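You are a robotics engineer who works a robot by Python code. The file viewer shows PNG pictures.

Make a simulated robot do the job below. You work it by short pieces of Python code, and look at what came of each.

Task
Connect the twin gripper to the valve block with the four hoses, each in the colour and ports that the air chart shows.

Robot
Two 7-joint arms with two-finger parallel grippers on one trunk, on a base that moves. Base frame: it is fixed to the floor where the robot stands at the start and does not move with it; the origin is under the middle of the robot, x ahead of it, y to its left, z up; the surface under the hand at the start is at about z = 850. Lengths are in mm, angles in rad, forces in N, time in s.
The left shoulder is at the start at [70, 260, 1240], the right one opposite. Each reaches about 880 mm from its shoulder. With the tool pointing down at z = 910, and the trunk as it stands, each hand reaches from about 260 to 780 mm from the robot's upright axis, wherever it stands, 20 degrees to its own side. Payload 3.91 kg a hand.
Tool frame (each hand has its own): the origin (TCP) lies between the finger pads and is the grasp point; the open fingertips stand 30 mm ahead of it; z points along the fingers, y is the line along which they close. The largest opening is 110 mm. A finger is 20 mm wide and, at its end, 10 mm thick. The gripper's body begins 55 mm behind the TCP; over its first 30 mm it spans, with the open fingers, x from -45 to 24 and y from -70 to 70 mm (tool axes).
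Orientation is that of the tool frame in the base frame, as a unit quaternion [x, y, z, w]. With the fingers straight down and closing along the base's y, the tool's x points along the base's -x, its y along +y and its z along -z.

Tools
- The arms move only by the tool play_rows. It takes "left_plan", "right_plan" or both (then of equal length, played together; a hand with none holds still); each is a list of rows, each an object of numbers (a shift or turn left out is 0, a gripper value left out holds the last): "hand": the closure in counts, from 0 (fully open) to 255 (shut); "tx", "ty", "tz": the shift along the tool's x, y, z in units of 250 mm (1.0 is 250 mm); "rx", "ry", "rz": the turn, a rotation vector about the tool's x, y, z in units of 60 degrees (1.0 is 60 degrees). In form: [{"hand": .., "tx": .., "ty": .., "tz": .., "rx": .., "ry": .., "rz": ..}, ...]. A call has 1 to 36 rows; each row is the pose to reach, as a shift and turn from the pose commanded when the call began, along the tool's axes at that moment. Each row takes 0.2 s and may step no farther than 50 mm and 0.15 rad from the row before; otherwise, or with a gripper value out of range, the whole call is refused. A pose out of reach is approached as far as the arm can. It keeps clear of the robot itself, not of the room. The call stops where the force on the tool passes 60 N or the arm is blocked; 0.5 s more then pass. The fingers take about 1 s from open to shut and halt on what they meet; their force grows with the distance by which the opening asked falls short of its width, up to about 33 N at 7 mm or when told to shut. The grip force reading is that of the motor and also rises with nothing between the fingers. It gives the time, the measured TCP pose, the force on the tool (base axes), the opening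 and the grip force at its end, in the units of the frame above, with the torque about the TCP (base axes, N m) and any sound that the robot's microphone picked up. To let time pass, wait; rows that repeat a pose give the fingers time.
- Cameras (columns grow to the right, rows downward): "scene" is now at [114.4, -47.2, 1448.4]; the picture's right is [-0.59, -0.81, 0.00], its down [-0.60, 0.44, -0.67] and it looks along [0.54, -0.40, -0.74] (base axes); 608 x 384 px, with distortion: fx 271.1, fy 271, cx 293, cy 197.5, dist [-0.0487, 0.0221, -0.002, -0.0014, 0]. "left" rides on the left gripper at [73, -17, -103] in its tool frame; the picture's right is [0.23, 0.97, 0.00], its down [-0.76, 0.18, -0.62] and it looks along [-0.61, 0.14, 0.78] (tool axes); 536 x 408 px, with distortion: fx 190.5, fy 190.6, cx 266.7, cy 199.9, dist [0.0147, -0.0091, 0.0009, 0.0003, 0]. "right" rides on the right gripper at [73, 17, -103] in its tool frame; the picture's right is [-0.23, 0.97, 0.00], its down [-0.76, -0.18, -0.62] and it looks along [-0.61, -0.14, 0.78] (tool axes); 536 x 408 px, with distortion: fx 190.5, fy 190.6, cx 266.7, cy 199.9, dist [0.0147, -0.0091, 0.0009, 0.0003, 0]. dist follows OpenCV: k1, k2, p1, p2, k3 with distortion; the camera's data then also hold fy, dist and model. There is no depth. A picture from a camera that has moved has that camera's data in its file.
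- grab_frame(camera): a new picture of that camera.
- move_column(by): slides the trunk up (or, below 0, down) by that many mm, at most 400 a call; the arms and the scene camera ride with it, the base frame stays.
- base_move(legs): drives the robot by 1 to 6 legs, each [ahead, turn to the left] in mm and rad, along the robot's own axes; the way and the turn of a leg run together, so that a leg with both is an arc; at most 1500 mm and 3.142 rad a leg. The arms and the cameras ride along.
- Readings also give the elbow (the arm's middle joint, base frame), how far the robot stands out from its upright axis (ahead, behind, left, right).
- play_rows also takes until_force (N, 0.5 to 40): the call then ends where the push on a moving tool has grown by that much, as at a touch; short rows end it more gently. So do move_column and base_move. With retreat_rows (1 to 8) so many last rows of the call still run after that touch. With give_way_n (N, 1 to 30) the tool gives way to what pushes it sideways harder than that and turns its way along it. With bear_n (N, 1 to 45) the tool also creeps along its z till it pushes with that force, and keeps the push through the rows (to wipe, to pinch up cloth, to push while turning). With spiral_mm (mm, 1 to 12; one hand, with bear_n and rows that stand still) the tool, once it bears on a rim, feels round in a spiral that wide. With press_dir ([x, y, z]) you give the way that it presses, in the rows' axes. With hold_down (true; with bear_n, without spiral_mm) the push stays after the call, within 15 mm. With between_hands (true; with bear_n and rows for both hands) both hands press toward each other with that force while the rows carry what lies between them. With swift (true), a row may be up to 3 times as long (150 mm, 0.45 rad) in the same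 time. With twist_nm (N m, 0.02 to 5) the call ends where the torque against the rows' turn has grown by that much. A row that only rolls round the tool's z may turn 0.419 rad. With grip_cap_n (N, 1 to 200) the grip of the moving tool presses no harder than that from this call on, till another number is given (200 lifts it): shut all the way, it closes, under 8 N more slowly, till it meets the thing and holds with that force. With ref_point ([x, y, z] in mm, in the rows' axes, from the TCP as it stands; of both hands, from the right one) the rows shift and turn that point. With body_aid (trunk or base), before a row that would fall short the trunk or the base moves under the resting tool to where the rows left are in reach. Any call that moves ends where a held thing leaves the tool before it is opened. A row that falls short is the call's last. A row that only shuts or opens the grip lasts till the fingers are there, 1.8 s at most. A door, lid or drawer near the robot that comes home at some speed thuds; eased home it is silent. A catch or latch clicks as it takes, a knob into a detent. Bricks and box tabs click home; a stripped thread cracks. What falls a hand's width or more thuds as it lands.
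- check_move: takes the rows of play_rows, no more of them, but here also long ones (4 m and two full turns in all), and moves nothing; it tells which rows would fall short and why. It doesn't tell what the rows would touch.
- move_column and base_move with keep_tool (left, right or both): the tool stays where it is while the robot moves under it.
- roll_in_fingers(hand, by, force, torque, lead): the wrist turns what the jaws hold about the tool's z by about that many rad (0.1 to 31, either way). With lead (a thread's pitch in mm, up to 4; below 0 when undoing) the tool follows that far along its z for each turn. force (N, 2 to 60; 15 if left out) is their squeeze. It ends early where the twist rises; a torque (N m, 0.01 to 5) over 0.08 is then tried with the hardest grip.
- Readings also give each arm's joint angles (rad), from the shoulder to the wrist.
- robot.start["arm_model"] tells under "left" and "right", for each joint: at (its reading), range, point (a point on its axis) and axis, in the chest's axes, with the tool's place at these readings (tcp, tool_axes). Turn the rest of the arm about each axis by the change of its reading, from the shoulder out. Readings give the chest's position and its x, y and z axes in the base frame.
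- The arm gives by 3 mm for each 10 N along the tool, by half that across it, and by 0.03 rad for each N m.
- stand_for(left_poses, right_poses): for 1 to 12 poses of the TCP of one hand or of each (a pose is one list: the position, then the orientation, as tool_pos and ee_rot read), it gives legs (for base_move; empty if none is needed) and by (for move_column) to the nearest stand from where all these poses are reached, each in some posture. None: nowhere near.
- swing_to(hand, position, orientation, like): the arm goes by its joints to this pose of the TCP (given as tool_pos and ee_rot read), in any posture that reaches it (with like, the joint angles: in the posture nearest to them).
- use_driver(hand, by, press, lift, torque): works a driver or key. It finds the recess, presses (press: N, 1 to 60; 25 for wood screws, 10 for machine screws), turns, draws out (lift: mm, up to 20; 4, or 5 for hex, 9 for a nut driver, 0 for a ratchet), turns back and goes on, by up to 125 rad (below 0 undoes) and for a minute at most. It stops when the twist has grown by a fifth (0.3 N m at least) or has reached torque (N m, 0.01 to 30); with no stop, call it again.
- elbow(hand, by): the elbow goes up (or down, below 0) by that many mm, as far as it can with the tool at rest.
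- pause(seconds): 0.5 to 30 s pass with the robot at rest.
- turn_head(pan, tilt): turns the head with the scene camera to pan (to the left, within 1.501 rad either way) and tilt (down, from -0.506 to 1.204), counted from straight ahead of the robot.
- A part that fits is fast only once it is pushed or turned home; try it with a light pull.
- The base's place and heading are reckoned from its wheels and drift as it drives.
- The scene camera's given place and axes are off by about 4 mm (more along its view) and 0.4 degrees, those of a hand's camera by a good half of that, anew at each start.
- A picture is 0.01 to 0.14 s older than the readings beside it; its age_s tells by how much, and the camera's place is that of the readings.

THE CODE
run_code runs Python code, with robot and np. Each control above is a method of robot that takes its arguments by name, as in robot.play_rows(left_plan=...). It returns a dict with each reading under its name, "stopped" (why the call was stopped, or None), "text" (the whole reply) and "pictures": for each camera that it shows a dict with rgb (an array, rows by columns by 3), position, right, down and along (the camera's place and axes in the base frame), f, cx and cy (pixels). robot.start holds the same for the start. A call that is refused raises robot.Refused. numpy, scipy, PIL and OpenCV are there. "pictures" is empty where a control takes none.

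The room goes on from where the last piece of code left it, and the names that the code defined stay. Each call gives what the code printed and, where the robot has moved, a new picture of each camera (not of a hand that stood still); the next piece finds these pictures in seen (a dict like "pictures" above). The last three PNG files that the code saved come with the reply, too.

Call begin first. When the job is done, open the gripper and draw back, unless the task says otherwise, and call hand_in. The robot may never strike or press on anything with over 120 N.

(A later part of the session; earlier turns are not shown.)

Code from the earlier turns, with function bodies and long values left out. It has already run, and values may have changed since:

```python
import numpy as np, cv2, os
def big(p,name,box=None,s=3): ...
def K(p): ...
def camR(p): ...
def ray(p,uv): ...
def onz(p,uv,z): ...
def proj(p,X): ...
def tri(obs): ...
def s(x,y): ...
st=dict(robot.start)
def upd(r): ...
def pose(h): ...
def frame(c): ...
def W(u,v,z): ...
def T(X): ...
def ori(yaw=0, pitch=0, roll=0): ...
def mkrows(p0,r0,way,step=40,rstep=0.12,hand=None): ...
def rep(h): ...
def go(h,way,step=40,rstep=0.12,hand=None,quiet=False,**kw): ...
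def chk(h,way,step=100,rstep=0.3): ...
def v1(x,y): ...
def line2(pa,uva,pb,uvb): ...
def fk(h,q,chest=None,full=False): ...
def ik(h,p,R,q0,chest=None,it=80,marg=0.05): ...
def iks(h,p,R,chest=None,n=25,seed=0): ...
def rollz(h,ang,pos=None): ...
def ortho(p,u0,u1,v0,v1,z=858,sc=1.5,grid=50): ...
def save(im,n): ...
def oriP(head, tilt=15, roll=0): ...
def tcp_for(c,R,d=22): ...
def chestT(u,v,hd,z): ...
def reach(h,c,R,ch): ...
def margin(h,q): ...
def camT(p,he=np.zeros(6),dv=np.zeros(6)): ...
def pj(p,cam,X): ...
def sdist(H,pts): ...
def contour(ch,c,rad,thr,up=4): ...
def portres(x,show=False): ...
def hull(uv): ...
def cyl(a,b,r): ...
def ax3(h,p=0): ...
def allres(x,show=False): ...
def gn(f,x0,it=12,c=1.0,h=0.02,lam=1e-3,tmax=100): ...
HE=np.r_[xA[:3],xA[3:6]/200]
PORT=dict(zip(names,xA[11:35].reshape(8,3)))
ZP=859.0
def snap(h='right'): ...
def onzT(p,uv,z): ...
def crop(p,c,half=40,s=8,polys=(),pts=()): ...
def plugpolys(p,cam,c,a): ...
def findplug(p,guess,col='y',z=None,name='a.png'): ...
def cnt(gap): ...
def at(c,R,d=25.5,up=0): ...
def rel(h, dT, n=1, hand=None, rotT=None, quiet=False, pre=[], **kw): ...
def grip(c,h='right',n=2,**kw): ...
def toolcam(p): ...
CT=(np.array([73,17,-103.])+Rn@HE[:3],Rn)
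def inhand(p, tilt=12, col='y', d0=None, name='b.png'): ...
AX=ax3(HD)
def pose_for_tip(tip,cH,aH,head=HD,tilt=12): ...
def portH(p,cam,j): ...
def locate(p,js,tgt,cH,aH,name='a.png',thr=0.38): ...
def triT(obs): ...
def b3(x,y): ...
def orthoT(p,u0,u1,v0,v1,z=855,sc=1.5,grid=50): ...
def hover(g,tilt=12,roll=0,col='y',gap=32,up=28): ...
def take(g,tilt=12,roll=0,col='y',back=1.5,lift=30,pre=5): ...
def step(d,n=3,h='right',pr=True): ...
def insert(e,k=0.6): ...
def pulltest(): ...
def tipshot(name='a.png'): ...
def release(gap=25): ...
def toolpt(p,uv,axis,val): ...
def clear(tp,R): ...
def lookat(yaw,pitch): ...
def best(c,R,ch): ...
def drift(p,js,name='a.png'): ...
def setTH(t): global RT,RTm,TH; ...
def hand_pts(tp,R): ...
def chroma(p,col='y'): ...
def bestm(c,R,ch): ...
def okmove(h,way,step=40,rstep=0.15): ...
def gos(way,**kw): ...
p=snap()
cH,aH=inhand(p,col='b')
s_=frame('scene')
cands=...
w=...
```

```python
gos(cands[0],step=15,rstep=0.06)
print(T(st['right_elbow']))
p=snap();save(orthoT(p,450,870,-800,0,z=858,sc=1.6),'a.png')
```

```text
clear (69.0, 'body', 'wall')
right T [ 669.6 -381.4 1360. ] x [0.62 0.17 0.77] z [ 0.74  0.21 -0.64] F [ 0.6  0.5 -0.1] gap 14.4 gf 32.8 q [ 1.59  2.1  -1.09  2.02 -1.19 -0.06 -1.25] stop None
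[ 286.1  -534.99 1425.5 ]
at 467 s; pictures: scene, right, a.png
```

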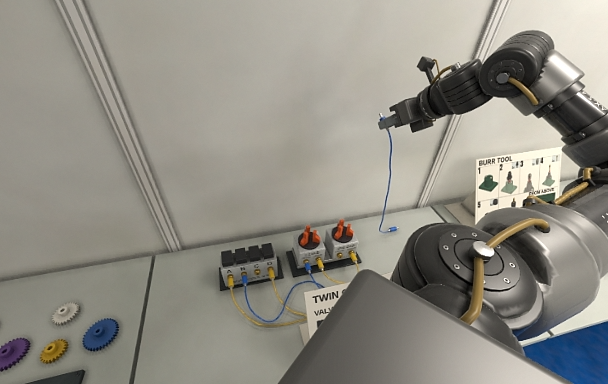

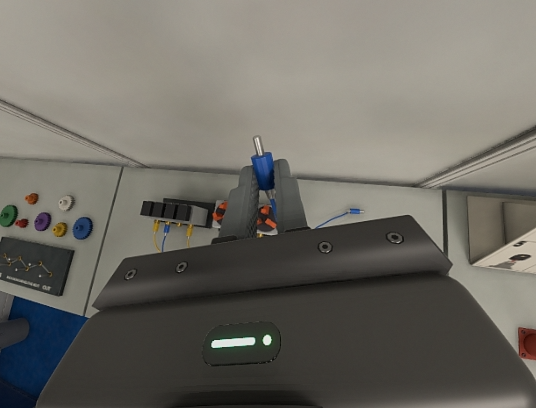

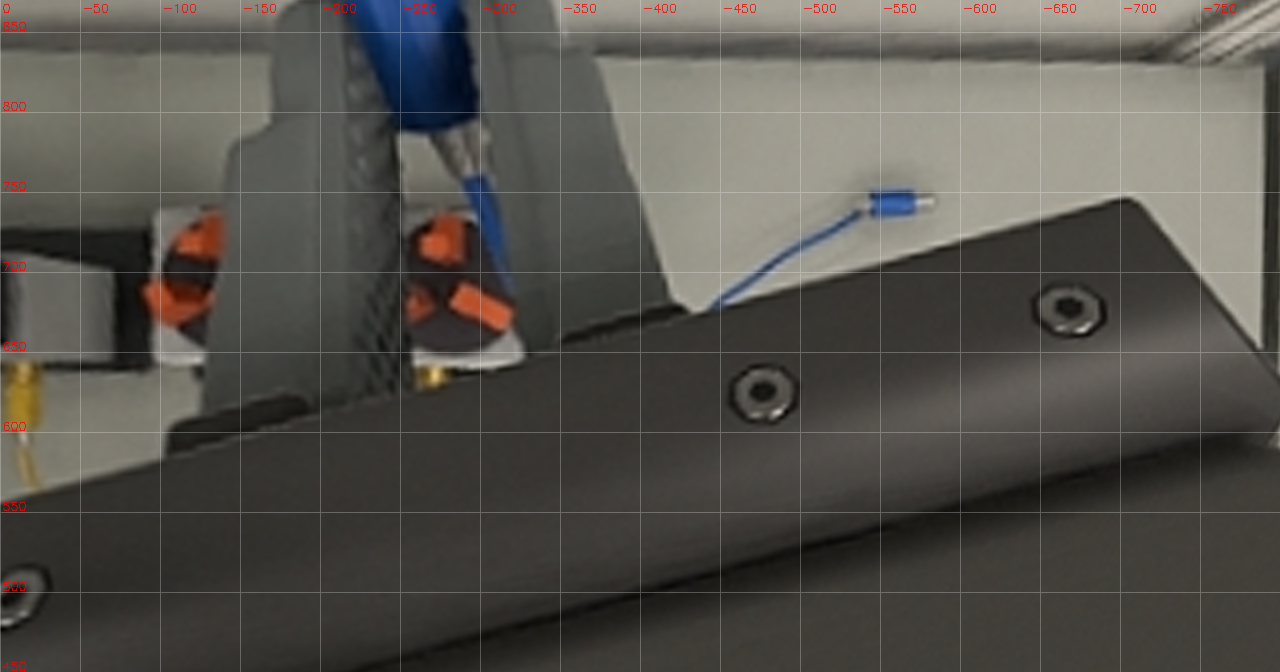

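```python
gos([(W(605,-335,1372),oriP(15,45))],step=10,rstep=0.06)
print(T(st['right_elbow']))
s_=frame('scene');save(ortho(s_,450,870,-800,0,z=858,sc=1.6),'a.png')
```

```text
clear (237.3, 'cam', 'wall')
right T [ 604.5 -335.5 1371.6] x [0.68 0.18 0.71] z [ 0.68  0.17 -0.71] F [-0.   0.4 -0.4] gap 14.4 gf 32.9 q [ 1.31  2.19 -0.84  2.3  -1.2   0.01 -0.92] stop None
[ 260.49 -534.87 1484.7 ]
at 470 s; pictures: scene, right, a.png
```

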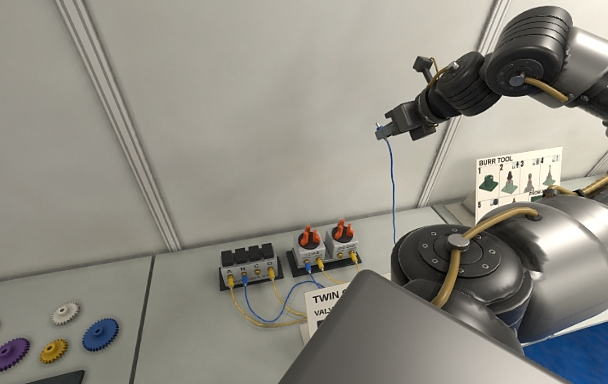

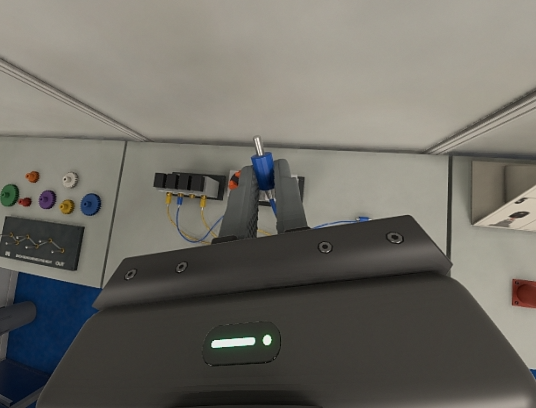

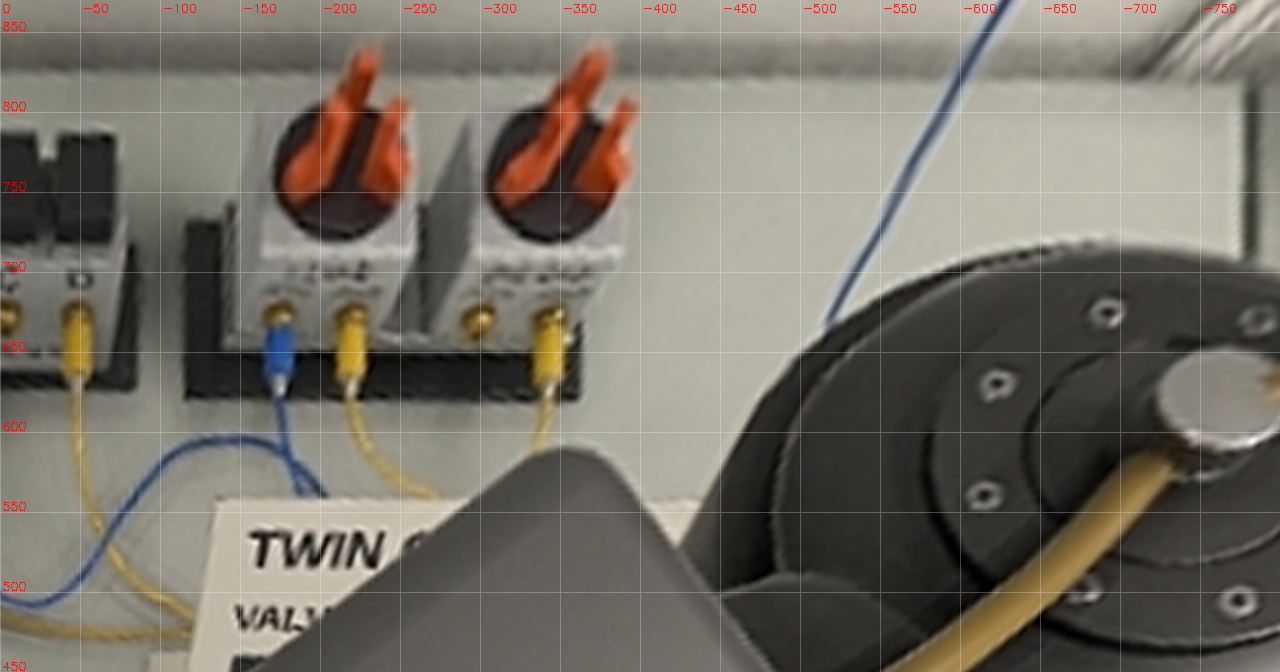

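```python
print(onzT(seen['right'],(363,218),859))
w=[(W(590,-290,1250),oriP(10,30)),(W(575,-250,1130),oriP(0,18)),(W(572,-255,1040),oriP(0,12))]
gos(w,step=12,rstep=0.06)
print(T(st['right_elbow']),st['chest position'])
p=snap();save(orthoT(p,400,870,-800,0,z=858,sc=1.6),'a.png')
```

```text
[ 615.77 -559.06  859.  ]
clear (73.3, 'body', 'charttop')
right T [ 573.7 -254.4 1039.3] x [0.98 0.   0.21] z [ 0.21  0.01 -0.98] F [0.2 1.1 0.4] gap 14.3 gf 32.8 q [ 0.74  1.62 -1.27  2.15 -0.99 -0.44 -0.48] stop None
[ 457.89 -456.79 1414.6 ] [-0.5, 0.1, 1413.2]
at 478 s; pictures: scene, right, a.png
```

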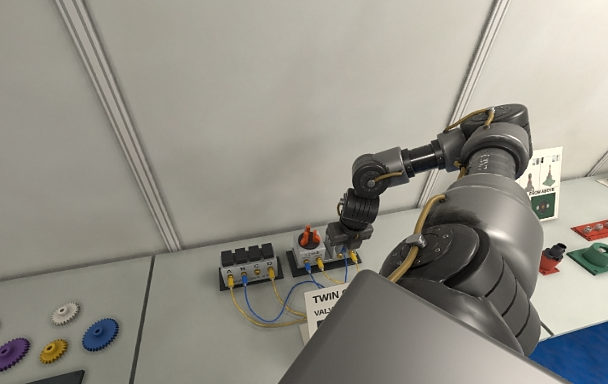

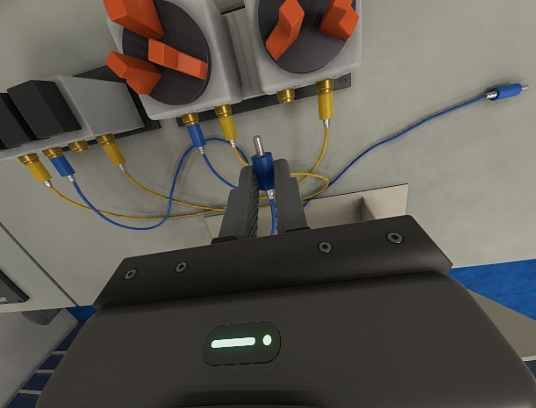

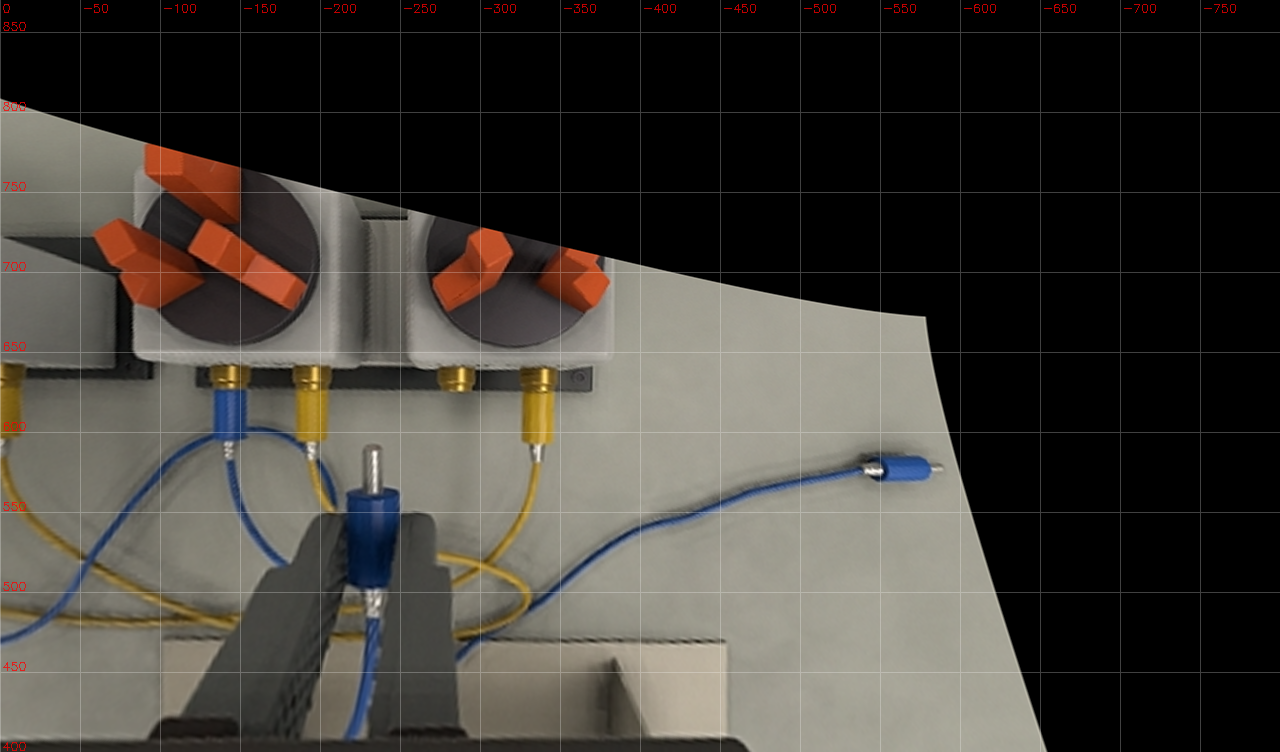

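```python
aH=np.array([np.cos(np.radians(12)),0.003,np.sin(np.radians(12))]);cH[1]=-0.2
pt,R=pose_for_tip(PORT['UO']-AX*8,cH,aH)
gos([(W(575,-279,975),oriP(0,12)),(pt-W(6,0,-3),R),(pt,R)],step=12,until_force=4)
print(T(st['right_elbow']))
p=snap();e,a=locate(p,['UO'],'UO',cH,aH)
```

```text
clear (23.3, 'cam', 'jawU')
right T [ 584.8 -280.3  938.3] x [ 0.98 -0.01  0.21] z [ 0.21 -0.01 -0.98] F [-0.4  0.1 -0.1] gap 14.3 gf 33.5 q [ 0.57  1.5  -1.41  1.88 -0.63 -0.45 -0.71] stop None
[ 468.61 -437.49 1366.6 ]
cam corr [ 0.67  2.9  -0.93  0.04 -0.05 -0.  ] | port-tip [ 6.56 -2.63  0.38] axis [ 1.   -0.01  0.  ] n 1
at 483 s; pictures: scene, right, a.png
```

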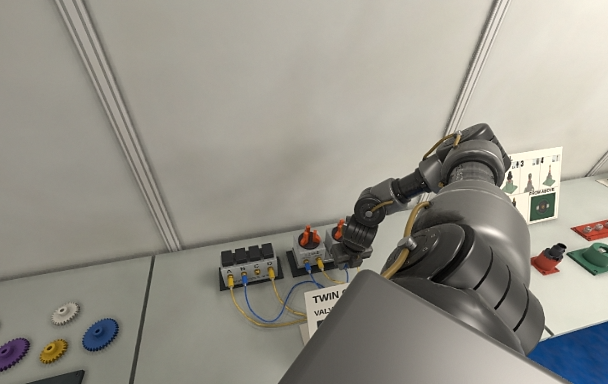

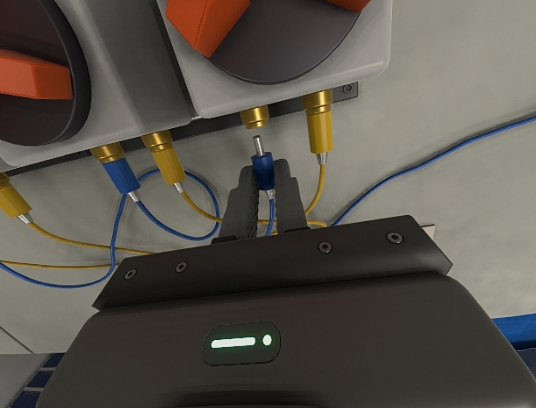

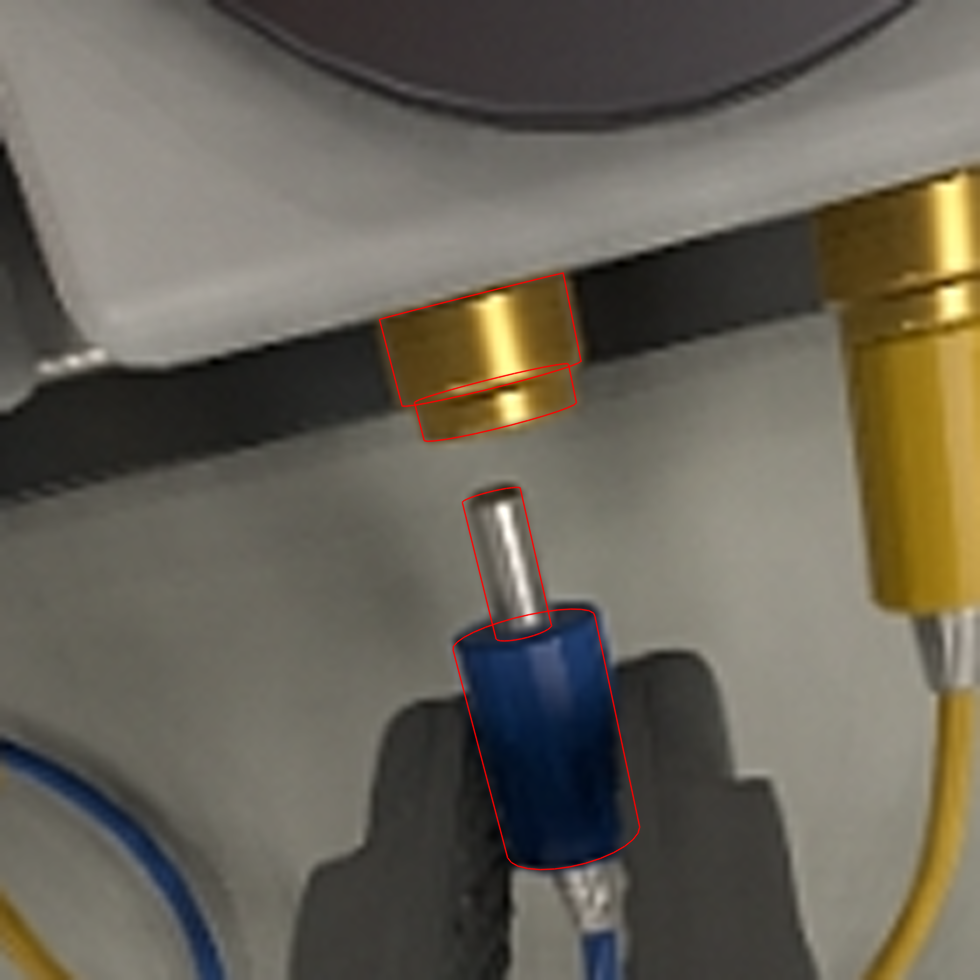

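```python
rel('right',(0,-2.3,-1.0),n=2)
p=snap();e,a=locate(p,['UO'],'UO',cH,aH,name='b.png')
zs=[pose('right')[0][2],(camT(p,HE)[0]-camT(p,HE)[1]@CT[1].T@CT[0])[2]];print(zs)
e[2]=np.clip(935.9-np.mean(zs),-1,1)*0.7
ok=insert(e,0.8);print(ok)
if ok: ok=pulltest();print(ok)
tipshot()
```

```text
right T [ 584.7 -282.4  935.9] x [ 0.98 -0.01  0.21] z [ 0.21 -0.01 -0.98] F [-0.1  1.3 -0.6] gap 14.3 gf 33.2 q [ 0.56  1.5  -1.42  1.87 -0.62 -0.45 -0.71] stop None
cam corr [ 1.3   3.12 -0.61  0.04 -0.04 -0.01] | port-tip [ 6.21 -0.47  2.03] axis [ 1.   -0.01  0.  ] n 1
[np.float64(935.9), np.float64(934.795144538332)]
cmd -0.7 dep -0.8 [0.1 0.  0.1] 
cmd 0.6 dep -0.2 [-0.2  0.5 -0.2] 
cmd 1.9 dep 0.3 [-1.4  0.9 -0.1] 
cmd 3.2 dep 0.3 [-2.   2.6 -0.4] 
cmd 4.5 dep 1.9 [-2.5  1.3 -0.7] 
cmd 5.8 dep 3.9 [-4.   0.7  0.1] 
cmd 7.1 dep 4.9 [-3.   1.7 -0.1] 
cmd 8.4 dep 5.4 [-4.6  0.9 -0.2] 
cmd 9.7 dep 6.7 [-5.7  1.   0. ] 
cmd 11.0 dep 6.3 [-7.5  0.5  0.3] 
cmd 12.3 dep 6.5 [-7.8  0.4  0. ] 
cmd 13.6 dep 8.7 [-10.5   1.1   0.1] 
cmd 14.9 dep 9.0 [-11.2   0.7   0.2] 
cmd 16.2 dep 12.1 [-8.7 -0.2  0. ] ['heard: snap']
cmd 17.5 dep 12.4 [-9.1  0.3 -0. ] ['heard: snap']
cmd 18.8 dep 12.5 [-12.1   1.2  -2.1] ['heard: snap']
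cmd 20.1 dep 12.5 [-13.6   1.2  -0.4] ['heard: snap']
cmd 21.4 dep 12.6 [-15.9   0.5  -0. ] ['heard: snap']
True
pull [ 5.  -3.  -0.1] moved -0.2
True
at 504 s; pictures: scene, right, b.png, a.png
```

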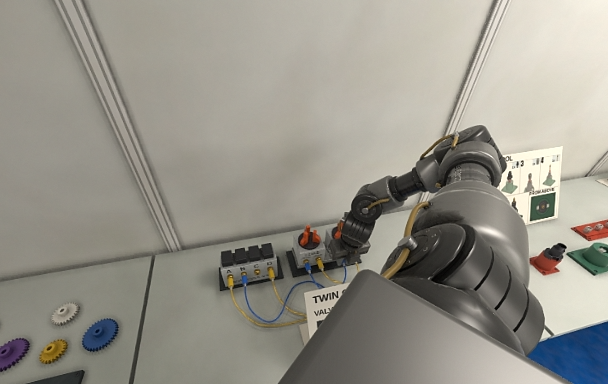

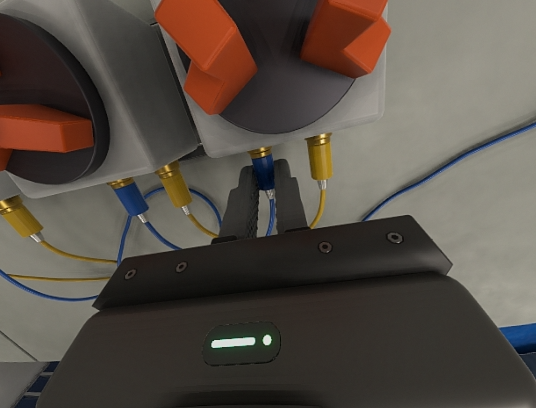

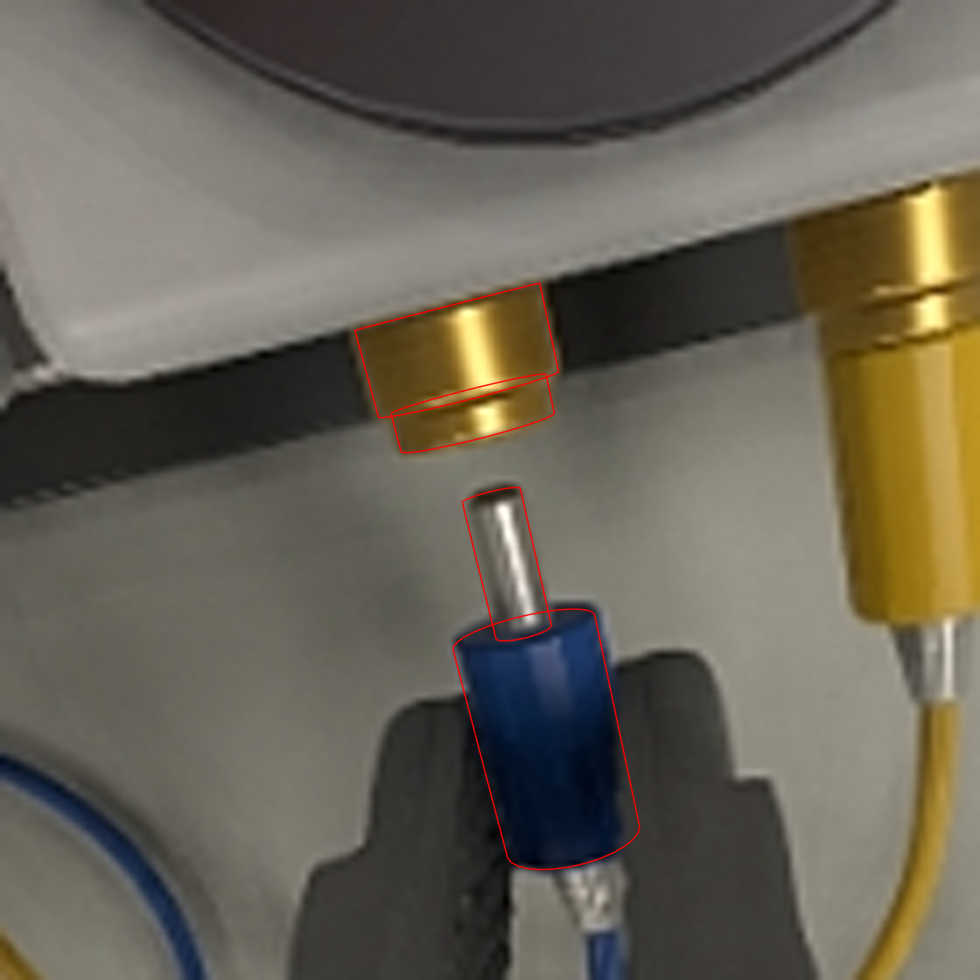

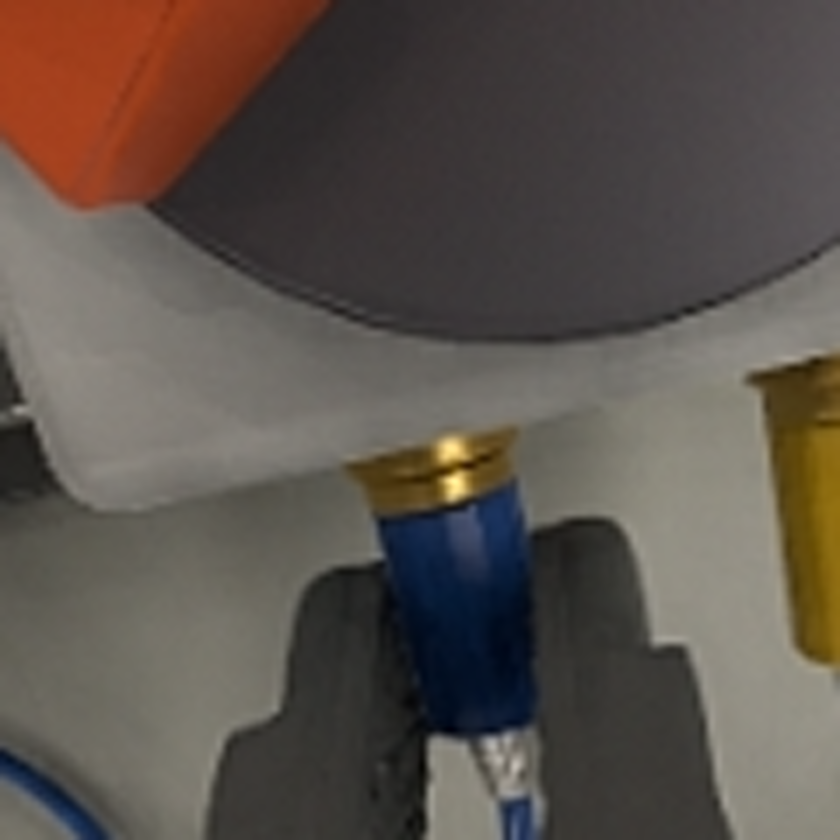

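```python
release()
gos([(W(570,-270,1000),oriP(-20,12)),(W(545,-235,985),oriP(-80,8))],step=20)
p=snap();im=np.rot90(p['rgb'][:260,:300],-1);save(cv2.resize(np.ascontiguousarray(im),None,fx=3.5,fy=3.5,interpolation=cv2.INTER_CUBIC),'b.png')
gos([(W(565,-400,1000),oriP(-80,12)),(W(580,-540,985),oriP(-85,12))],hand=cnt(32))
print(T(st['right_elbow']))
p=snap();save(orthoT(p,400,800,-750,-300,z=858,sc=2),'a.png')
```

```text
right T [ 603.7 -282.9  936.3] x [ 0.98 -0.01  0.21] z [ 0.21 -0.01 -0.98] F [-0.3 -0.1 -0.3] gap 25.4 gf 0.0 q [ 0.58  1.48 -1.39  1.82 -0.65 -0.42 -0.73] stop None
right T [ 586.1 -281.5  981.3] x [0.98 0.   0.21] z [ 0.21 -0.   -0.98] F [ 0.8 -1.  -1. ] gap 25.4 gf 0.0 q [ 0.61  1.57 -1.35  1.97 -0.74 -0.43 -0.66] stop None
clear (31.7, 'body', 'chartmid')
right T [ 546.  -234.5  982.8] x [ 0.16 -0.98  0.14] z [ 0.03 -0.14 -0.99] F [-0.8  0.4  0.4] gap 25.4 gf 0.1 q [ 0.69  1.38 -1.21  2.02 -1.29 -0.43  1.08] stop None
clear (43.2, 'body', 'jawU')
right T [ 581.3 -538.5  988.2] x [ 0.09 -0.97  0.21] z [ 0.02 -0.21 -0.98] F [-0.9  0.   0.2] gap 31.4 gf 0.0 q [ 0.53  1.71 -1.59  1.44 -0.61  0.04  0.42] stop None
[ 435.56 -469.26 1435.6 ]
at 513 s; pictures: scene, right, b.png, a.png
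```

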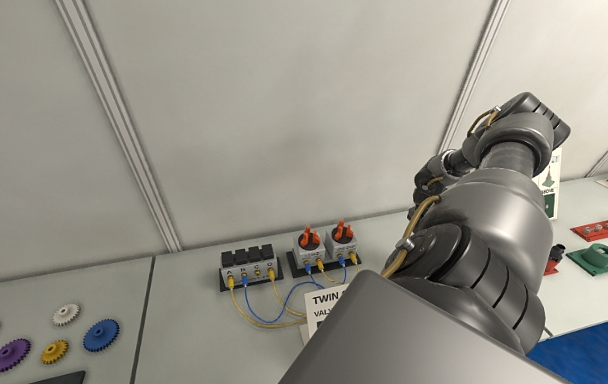

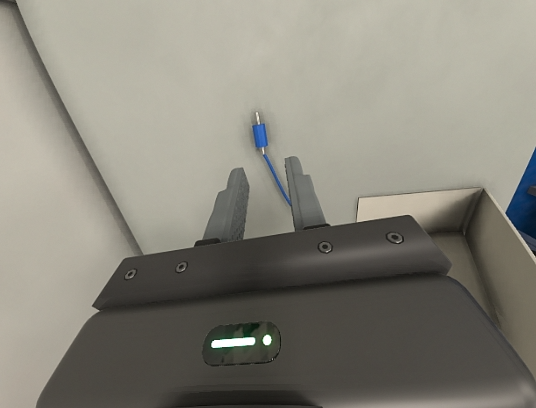

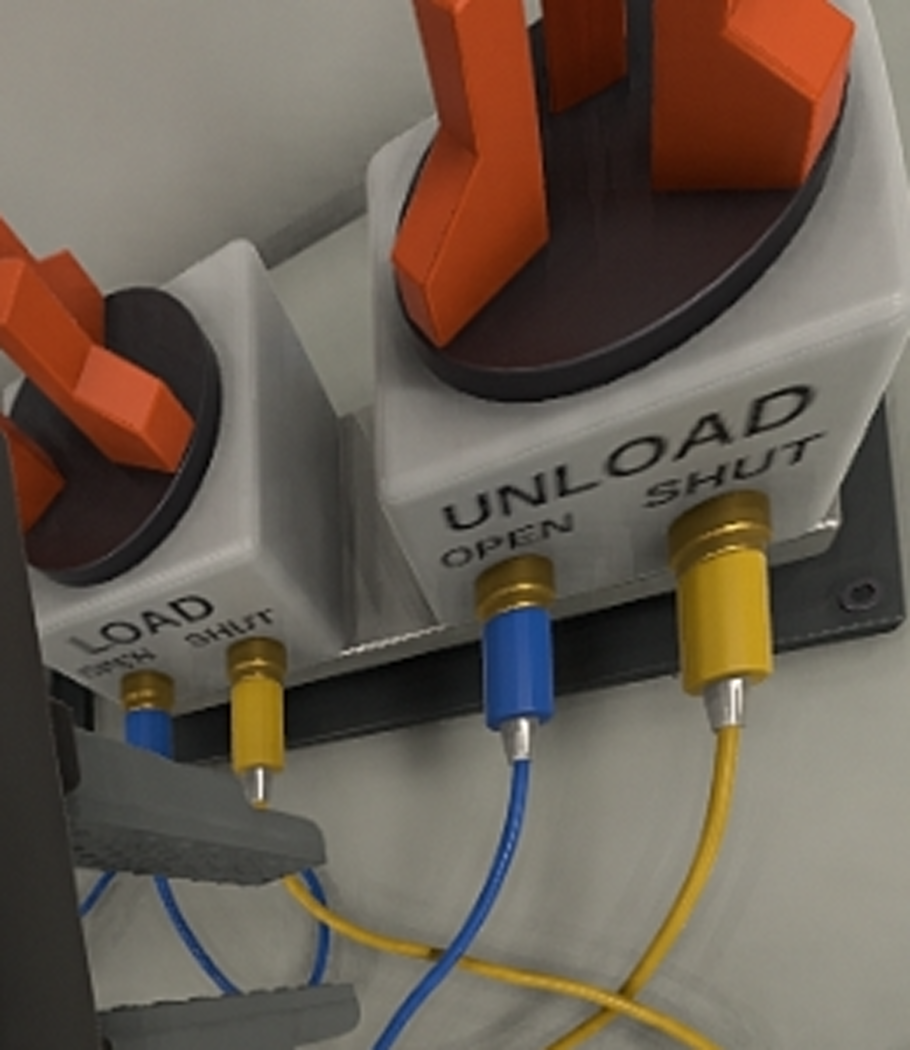

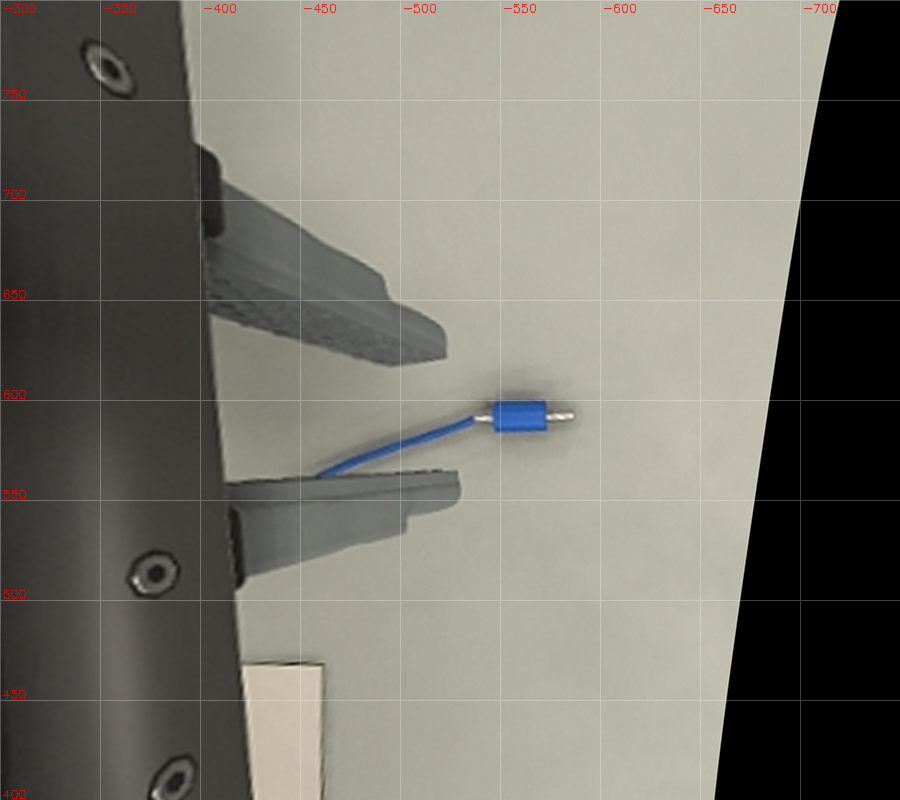

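```python
g=findplug(p,(592,-560,-89),'b')
upd(robot.move_column(by=-55));rep('right')
assert okmove('right',[at((g[0],g[1],ZP),oriP(g[2],12))])
g=hover(g,col='b')
print(T(st['right_elbow']))
cH,aH=take(g,col='b',back=3.5)
```

```text
plug [ 591.93 -560.25  -89.22] med 0.28020791427044855
right T [ 580.8 -538.7  933.6] x [ 0.09 -0.97  0.21] z [ 0.02 -0.21 -0.98] F [-0.7  0.1  0.3] gap 31.4 gf 0.0 q [ 0.52  1.71 -1.58  1.44 -0.61  0.04  0.42] stop None
right T [ 592.8 -556.   909.9] x [ 0.01 -0.98  0.21] z [ 0.   -0.21 -0.98] F [ 0.1 -0.1 -0.3] gap 31.4 gf 0.1 q [ 0.51  1.63 -1.61  1.29 -0.59  0.12  0.46] stop None
plug [ 591.42 -559.9   -88.35] med 0.20789906060571184
[ 447.17 -461.67 1358.1 ]
right T [ 590.5 -549.9  890.3] x [ 0.02 -0.98  0.21] z [ 0.   -0.21 -0.98] F [-0.3  0.1  0.2] gap 31.4 gf 0.1 q [ 0.49  1.59 -1.63  1.26 -0.56  0.11  0.47] stop None
right T [ 591.3 -549.7  882.1] x [ 0.02 -0.98  0.21] z [ 0.   -0.21 -0.98] F [0.8 0.7 0.6] gap 31.5 gf 0.0 q [ 0.48  1.57 -1.63  1.24 -0.54  0.12  0.47] stop stopped in row 22 (right hand): the force on the tool changed by as much as was asked; the commanded pose now lies on the row's line, as far along as the tool got
right T [ 591.2 -549.6  881.5] x [ 0.02 -0.98  0.21] z [ 0.   -0.21 -0.98] F [ 0.2  0.4 -0.4] gap 14.5 gf 32.8 q [ 0.48  1.57 -1.63  1.24 -0.53  0.12  0.47] stop None
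right T [ 590.1 -549.8  913.2] x [ 0.02 -0.98  0.21] z [ 0.   -0.21 -0.98] F [0.4 0.9 0.5] gap 14.5 gf 33.7 q [ 0.5   1.64 -1.59  1.31 -0.6   0.1   0.46] stop None
inhand [9.67 0.01 1.38] [ 4.41  0.01 25.78] med 0.4387666335323104
at 524 s; pictures: scene, right, left, a.png, b.png
```

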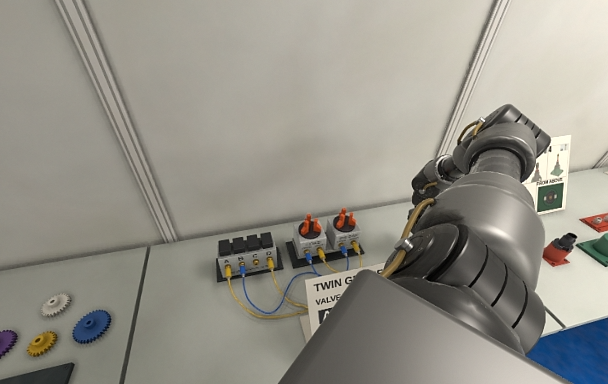

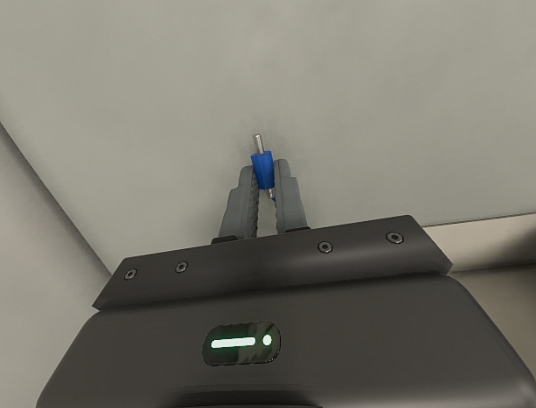

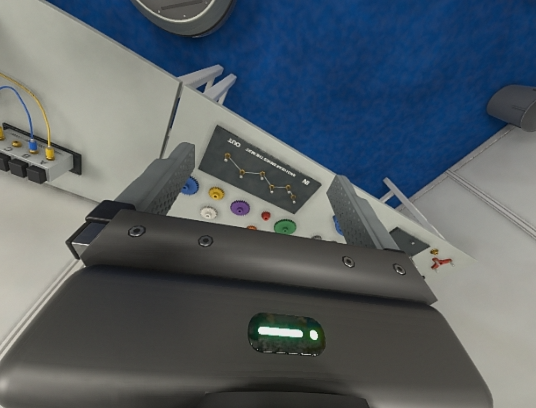

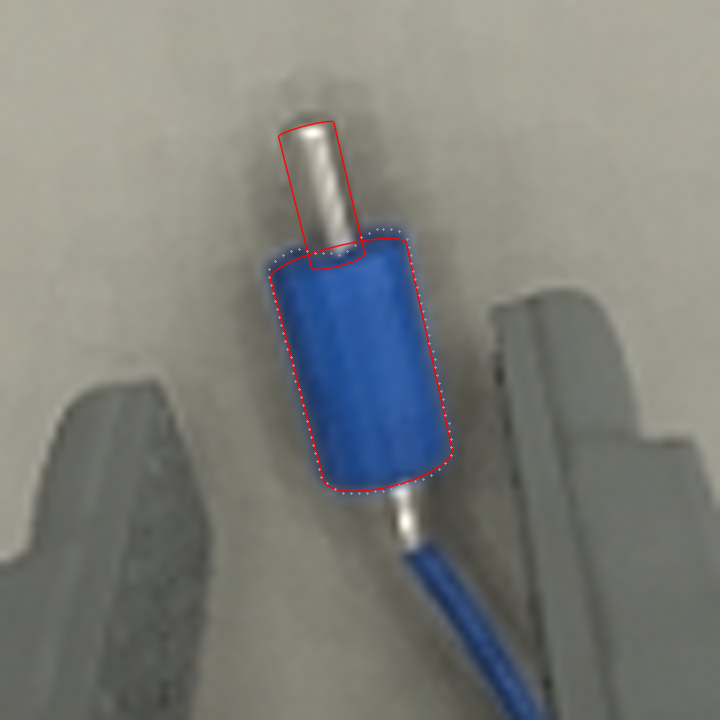

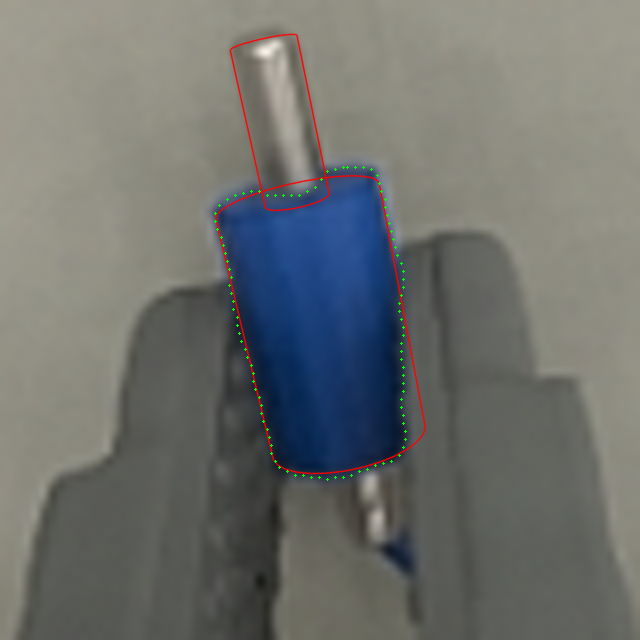

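```python
aH=np.array([np.cos(np.radians(12)),0.003,np.sin(np.radians(12))]);cH[1]=0.15
gos([(W(590,-500,1000),oriP(-70,12)),(W(590,-400,1090),oriP(-35,15)),(W(590,-270,1130),oriP(0,18))],step=15,rstep=0.07,until_force=3)
p=snap();save(orthoT(p,380,700,-600,100,z=870,sc=1.9),'a.png')
gos([(W(590,-130,1120),oriP(0,18))],step=15,until_force=3)
upd(robot.turn_head(pan=-0.6,tilt=0.8))
p=snap();save(orthoT(p,380,700,-600,100,z=870,sc=1.9),'b.png')
```

```text
clear (69.0, 'body', 'charttop')
right T [ 589.6 -271.7 1128.6] x [0.95 0.   0.31] z [ 0.31  0.   -0.95] F [-0.4  0.4  0.2] gap 14.5 gf 33.1 q [ 0.52  1.89 -0.75  2.32 -1.12 -0.23 -0.36] stop None
clear (118.6, 'body', 'charttop')
right T [ 588.7 -129.1 1117.3] x [0.95 0.   0.31] z [ 0.31  0.   -0.95] F [-0.7  0.1  0. ] gap 14.5 gf 32.9 q [-0.69  2.12  0.35  2.37 -1.04 -0.3   0.18] stop None
at 546 s; pictures: scene, right, a.png, b.png
```

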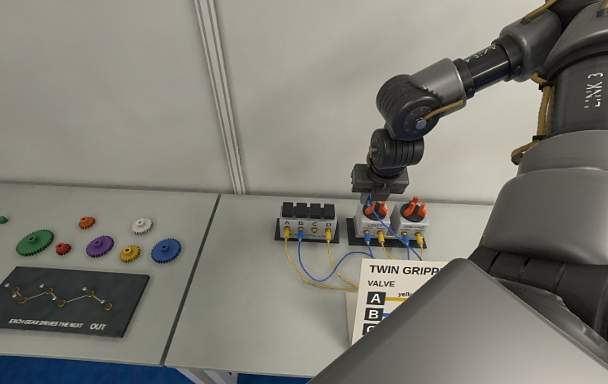

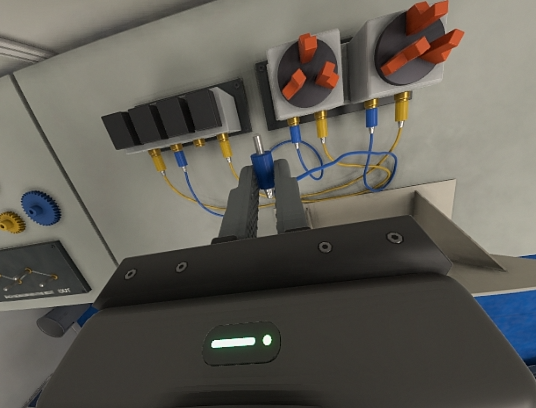

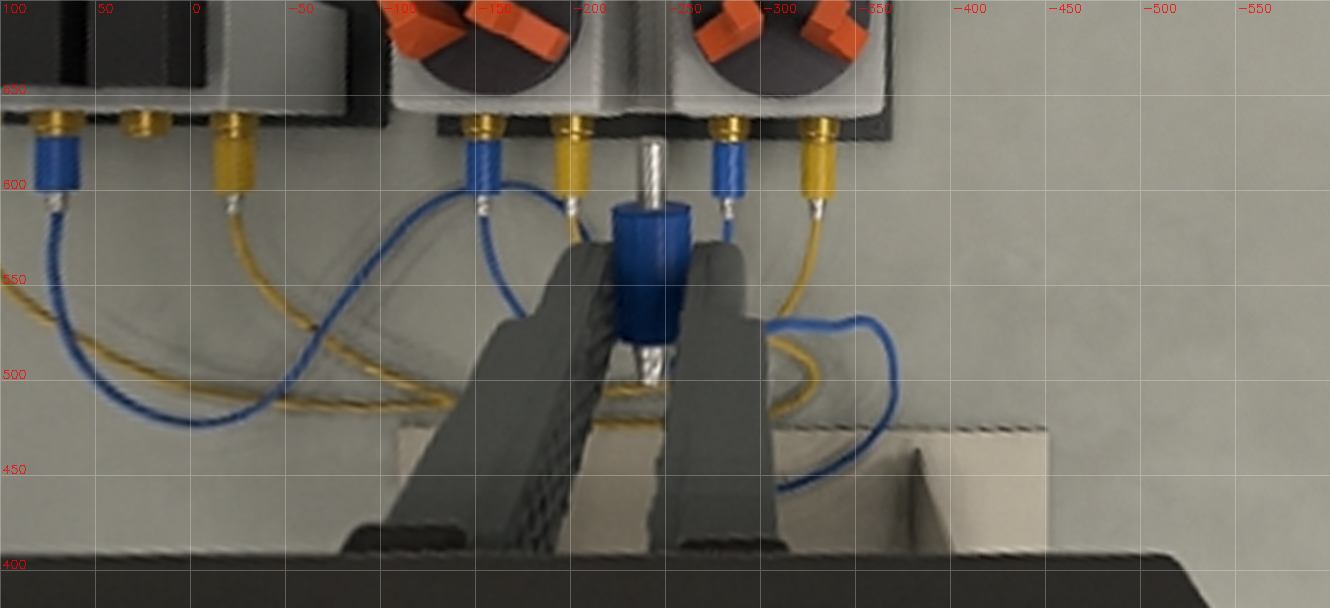

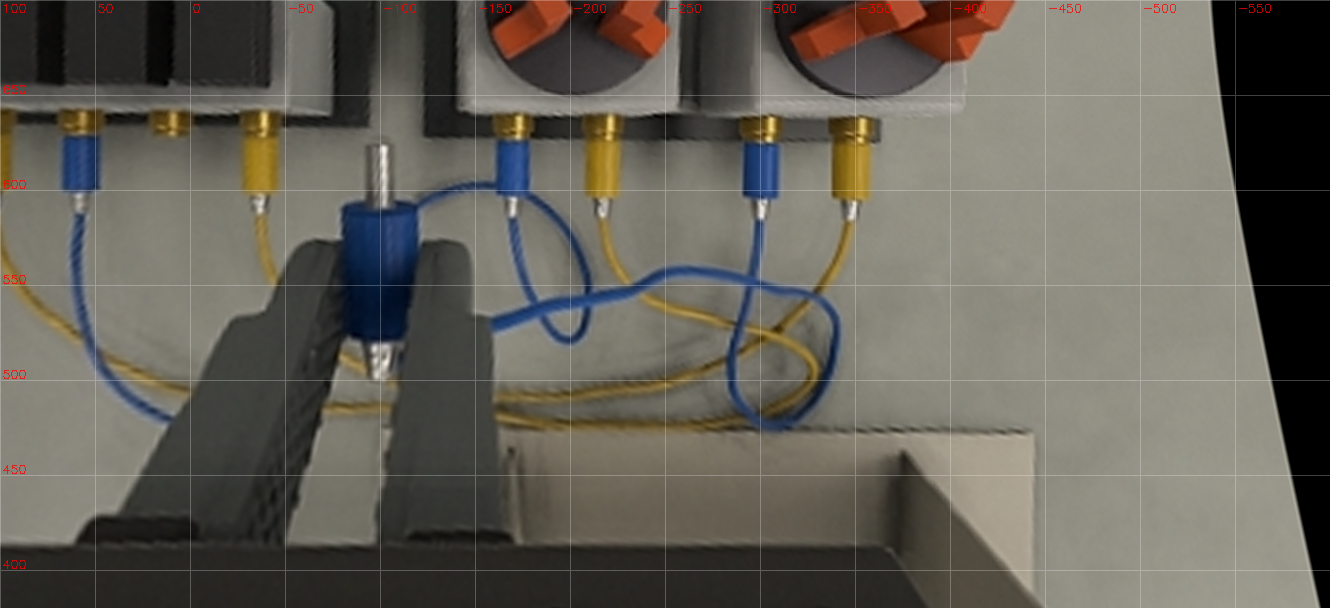

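```python
pt,R=pose_for_tip(PORT['C']-AX*8,cH,aH)
w=[(W(575,-5,1100),oriP(0,15))];w2=[(W(570,-4,980),oriP(0,12)),(pt-W(8,0,-3),R),(pt,R)]
print(okmove('right',w+w2+[(pt+W(25,0,0),R)]))
gos(w,step=12,until_force=3)
p=snap();save(orthoT(p,380,700,-600,100,z=870,sc=1.9),'b.png')
s_=frame('scene');big(s_,'a.png',(230,150,500,330),4)
```

```text
right hand would fall short: row 7, 8, 9, 10, 11, 12 (row 7: joint 1, 2 at its end (1 is at the shoulder); short by 8.0 mm and 0.0 rad; another posture of the arm reaches the last pose; with body_aid the robot looks for a place from which the rows are in reach)
False
clear (102.5, 'body', 'charttop')
right T [ 575.1   -2.6 1101.2] x [ 0.97 -0.    0.26] z [ 0.26  0.   -0.97] F [ 0.   0.9 -0.3] gap 14.4 gf 33.0 q [-0.97  2.5   0.58  2.24 -0.94 -0.2   0.46] stop None
at 552 s; pictures: scene, right, b.png, a.png
```

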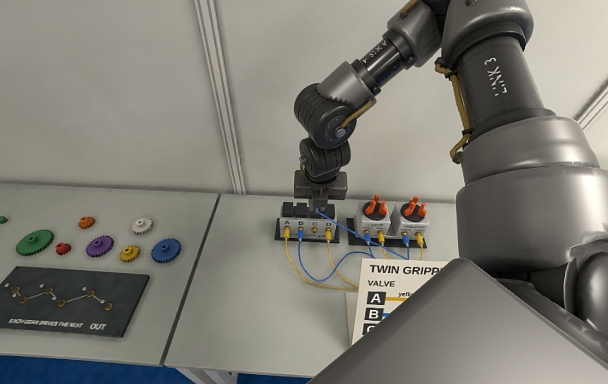

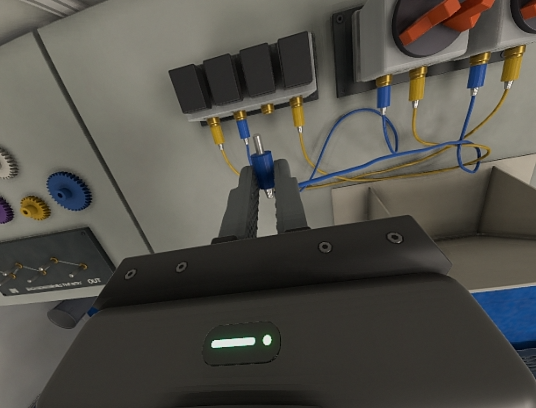

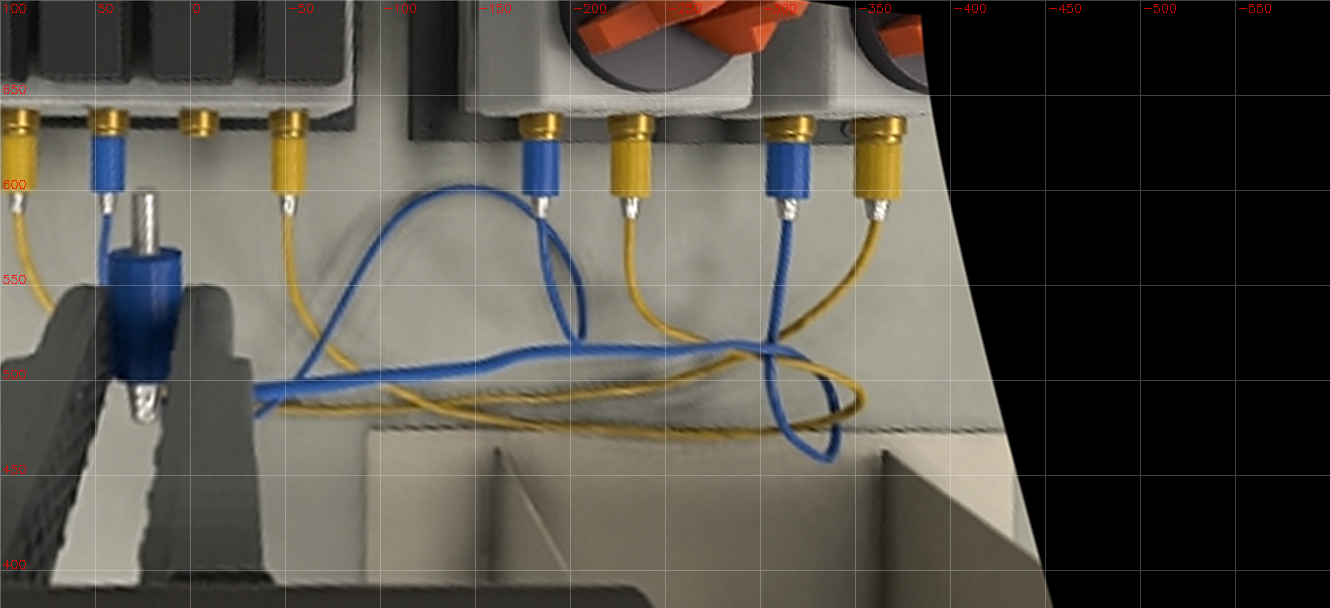

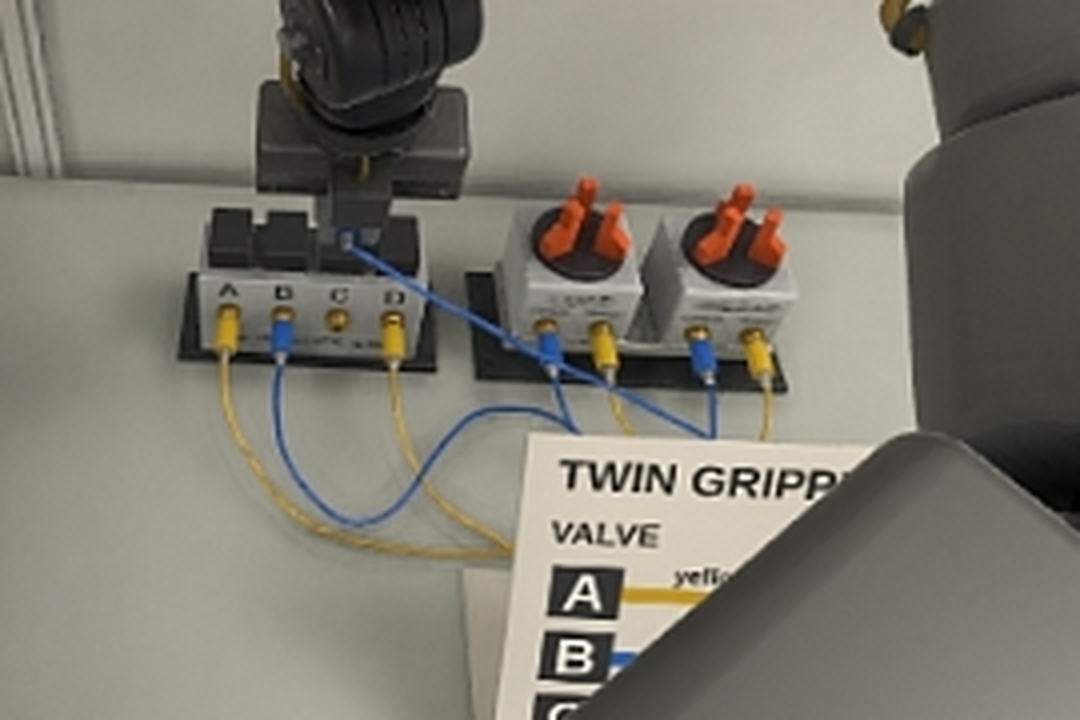

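```python
gos([(W(590,-200,1120),oriP(0,18)),(W(595,-400,1120),oriP(-10,20)),(W(600,-480,1170),oriP(-15,25))],step=18,rstep=0.07)
p=snap();save(orthoT(p,380,700,-600,100,z=870,sc=1.9),'a.png')
upd(robot.move_column(by=50))
gos([(W(620,-400,1300),oriP(-5,38))],step=15,rstep=0.07,until_force=3)
p=snap();big(p,'b.png',(60,60,476,280),3)
```

```text
clear (112.9, 'body', 'charttop')
right T [ 600.6 -482.6 1174.1] x [ 0.88 -0.23  0.42] z [ 0.41 -0.12 -0.91] F [-0.9 -0.2  0. ] gap 14.4 gf 33.1 q [ 0.61  2.29 -1.31  1.99 -0.56 -0.02 -0.71] stop None
clear (216.3, 'cam', 'wall')
right T [ 618.6 -400.3 1299. ] x [ 0.78 -0.07  0.62] z [ 0.62 -0.06 -0.79] F [ 0.2  0.4 -0.9] gap 14.4 gf 33.0 q [ 0.64  2.39 -1.1   2.22 -0.54 -0.17 -0.69] stop None
at 565 s; pictures: scene, right, left, a.png, b.png
```

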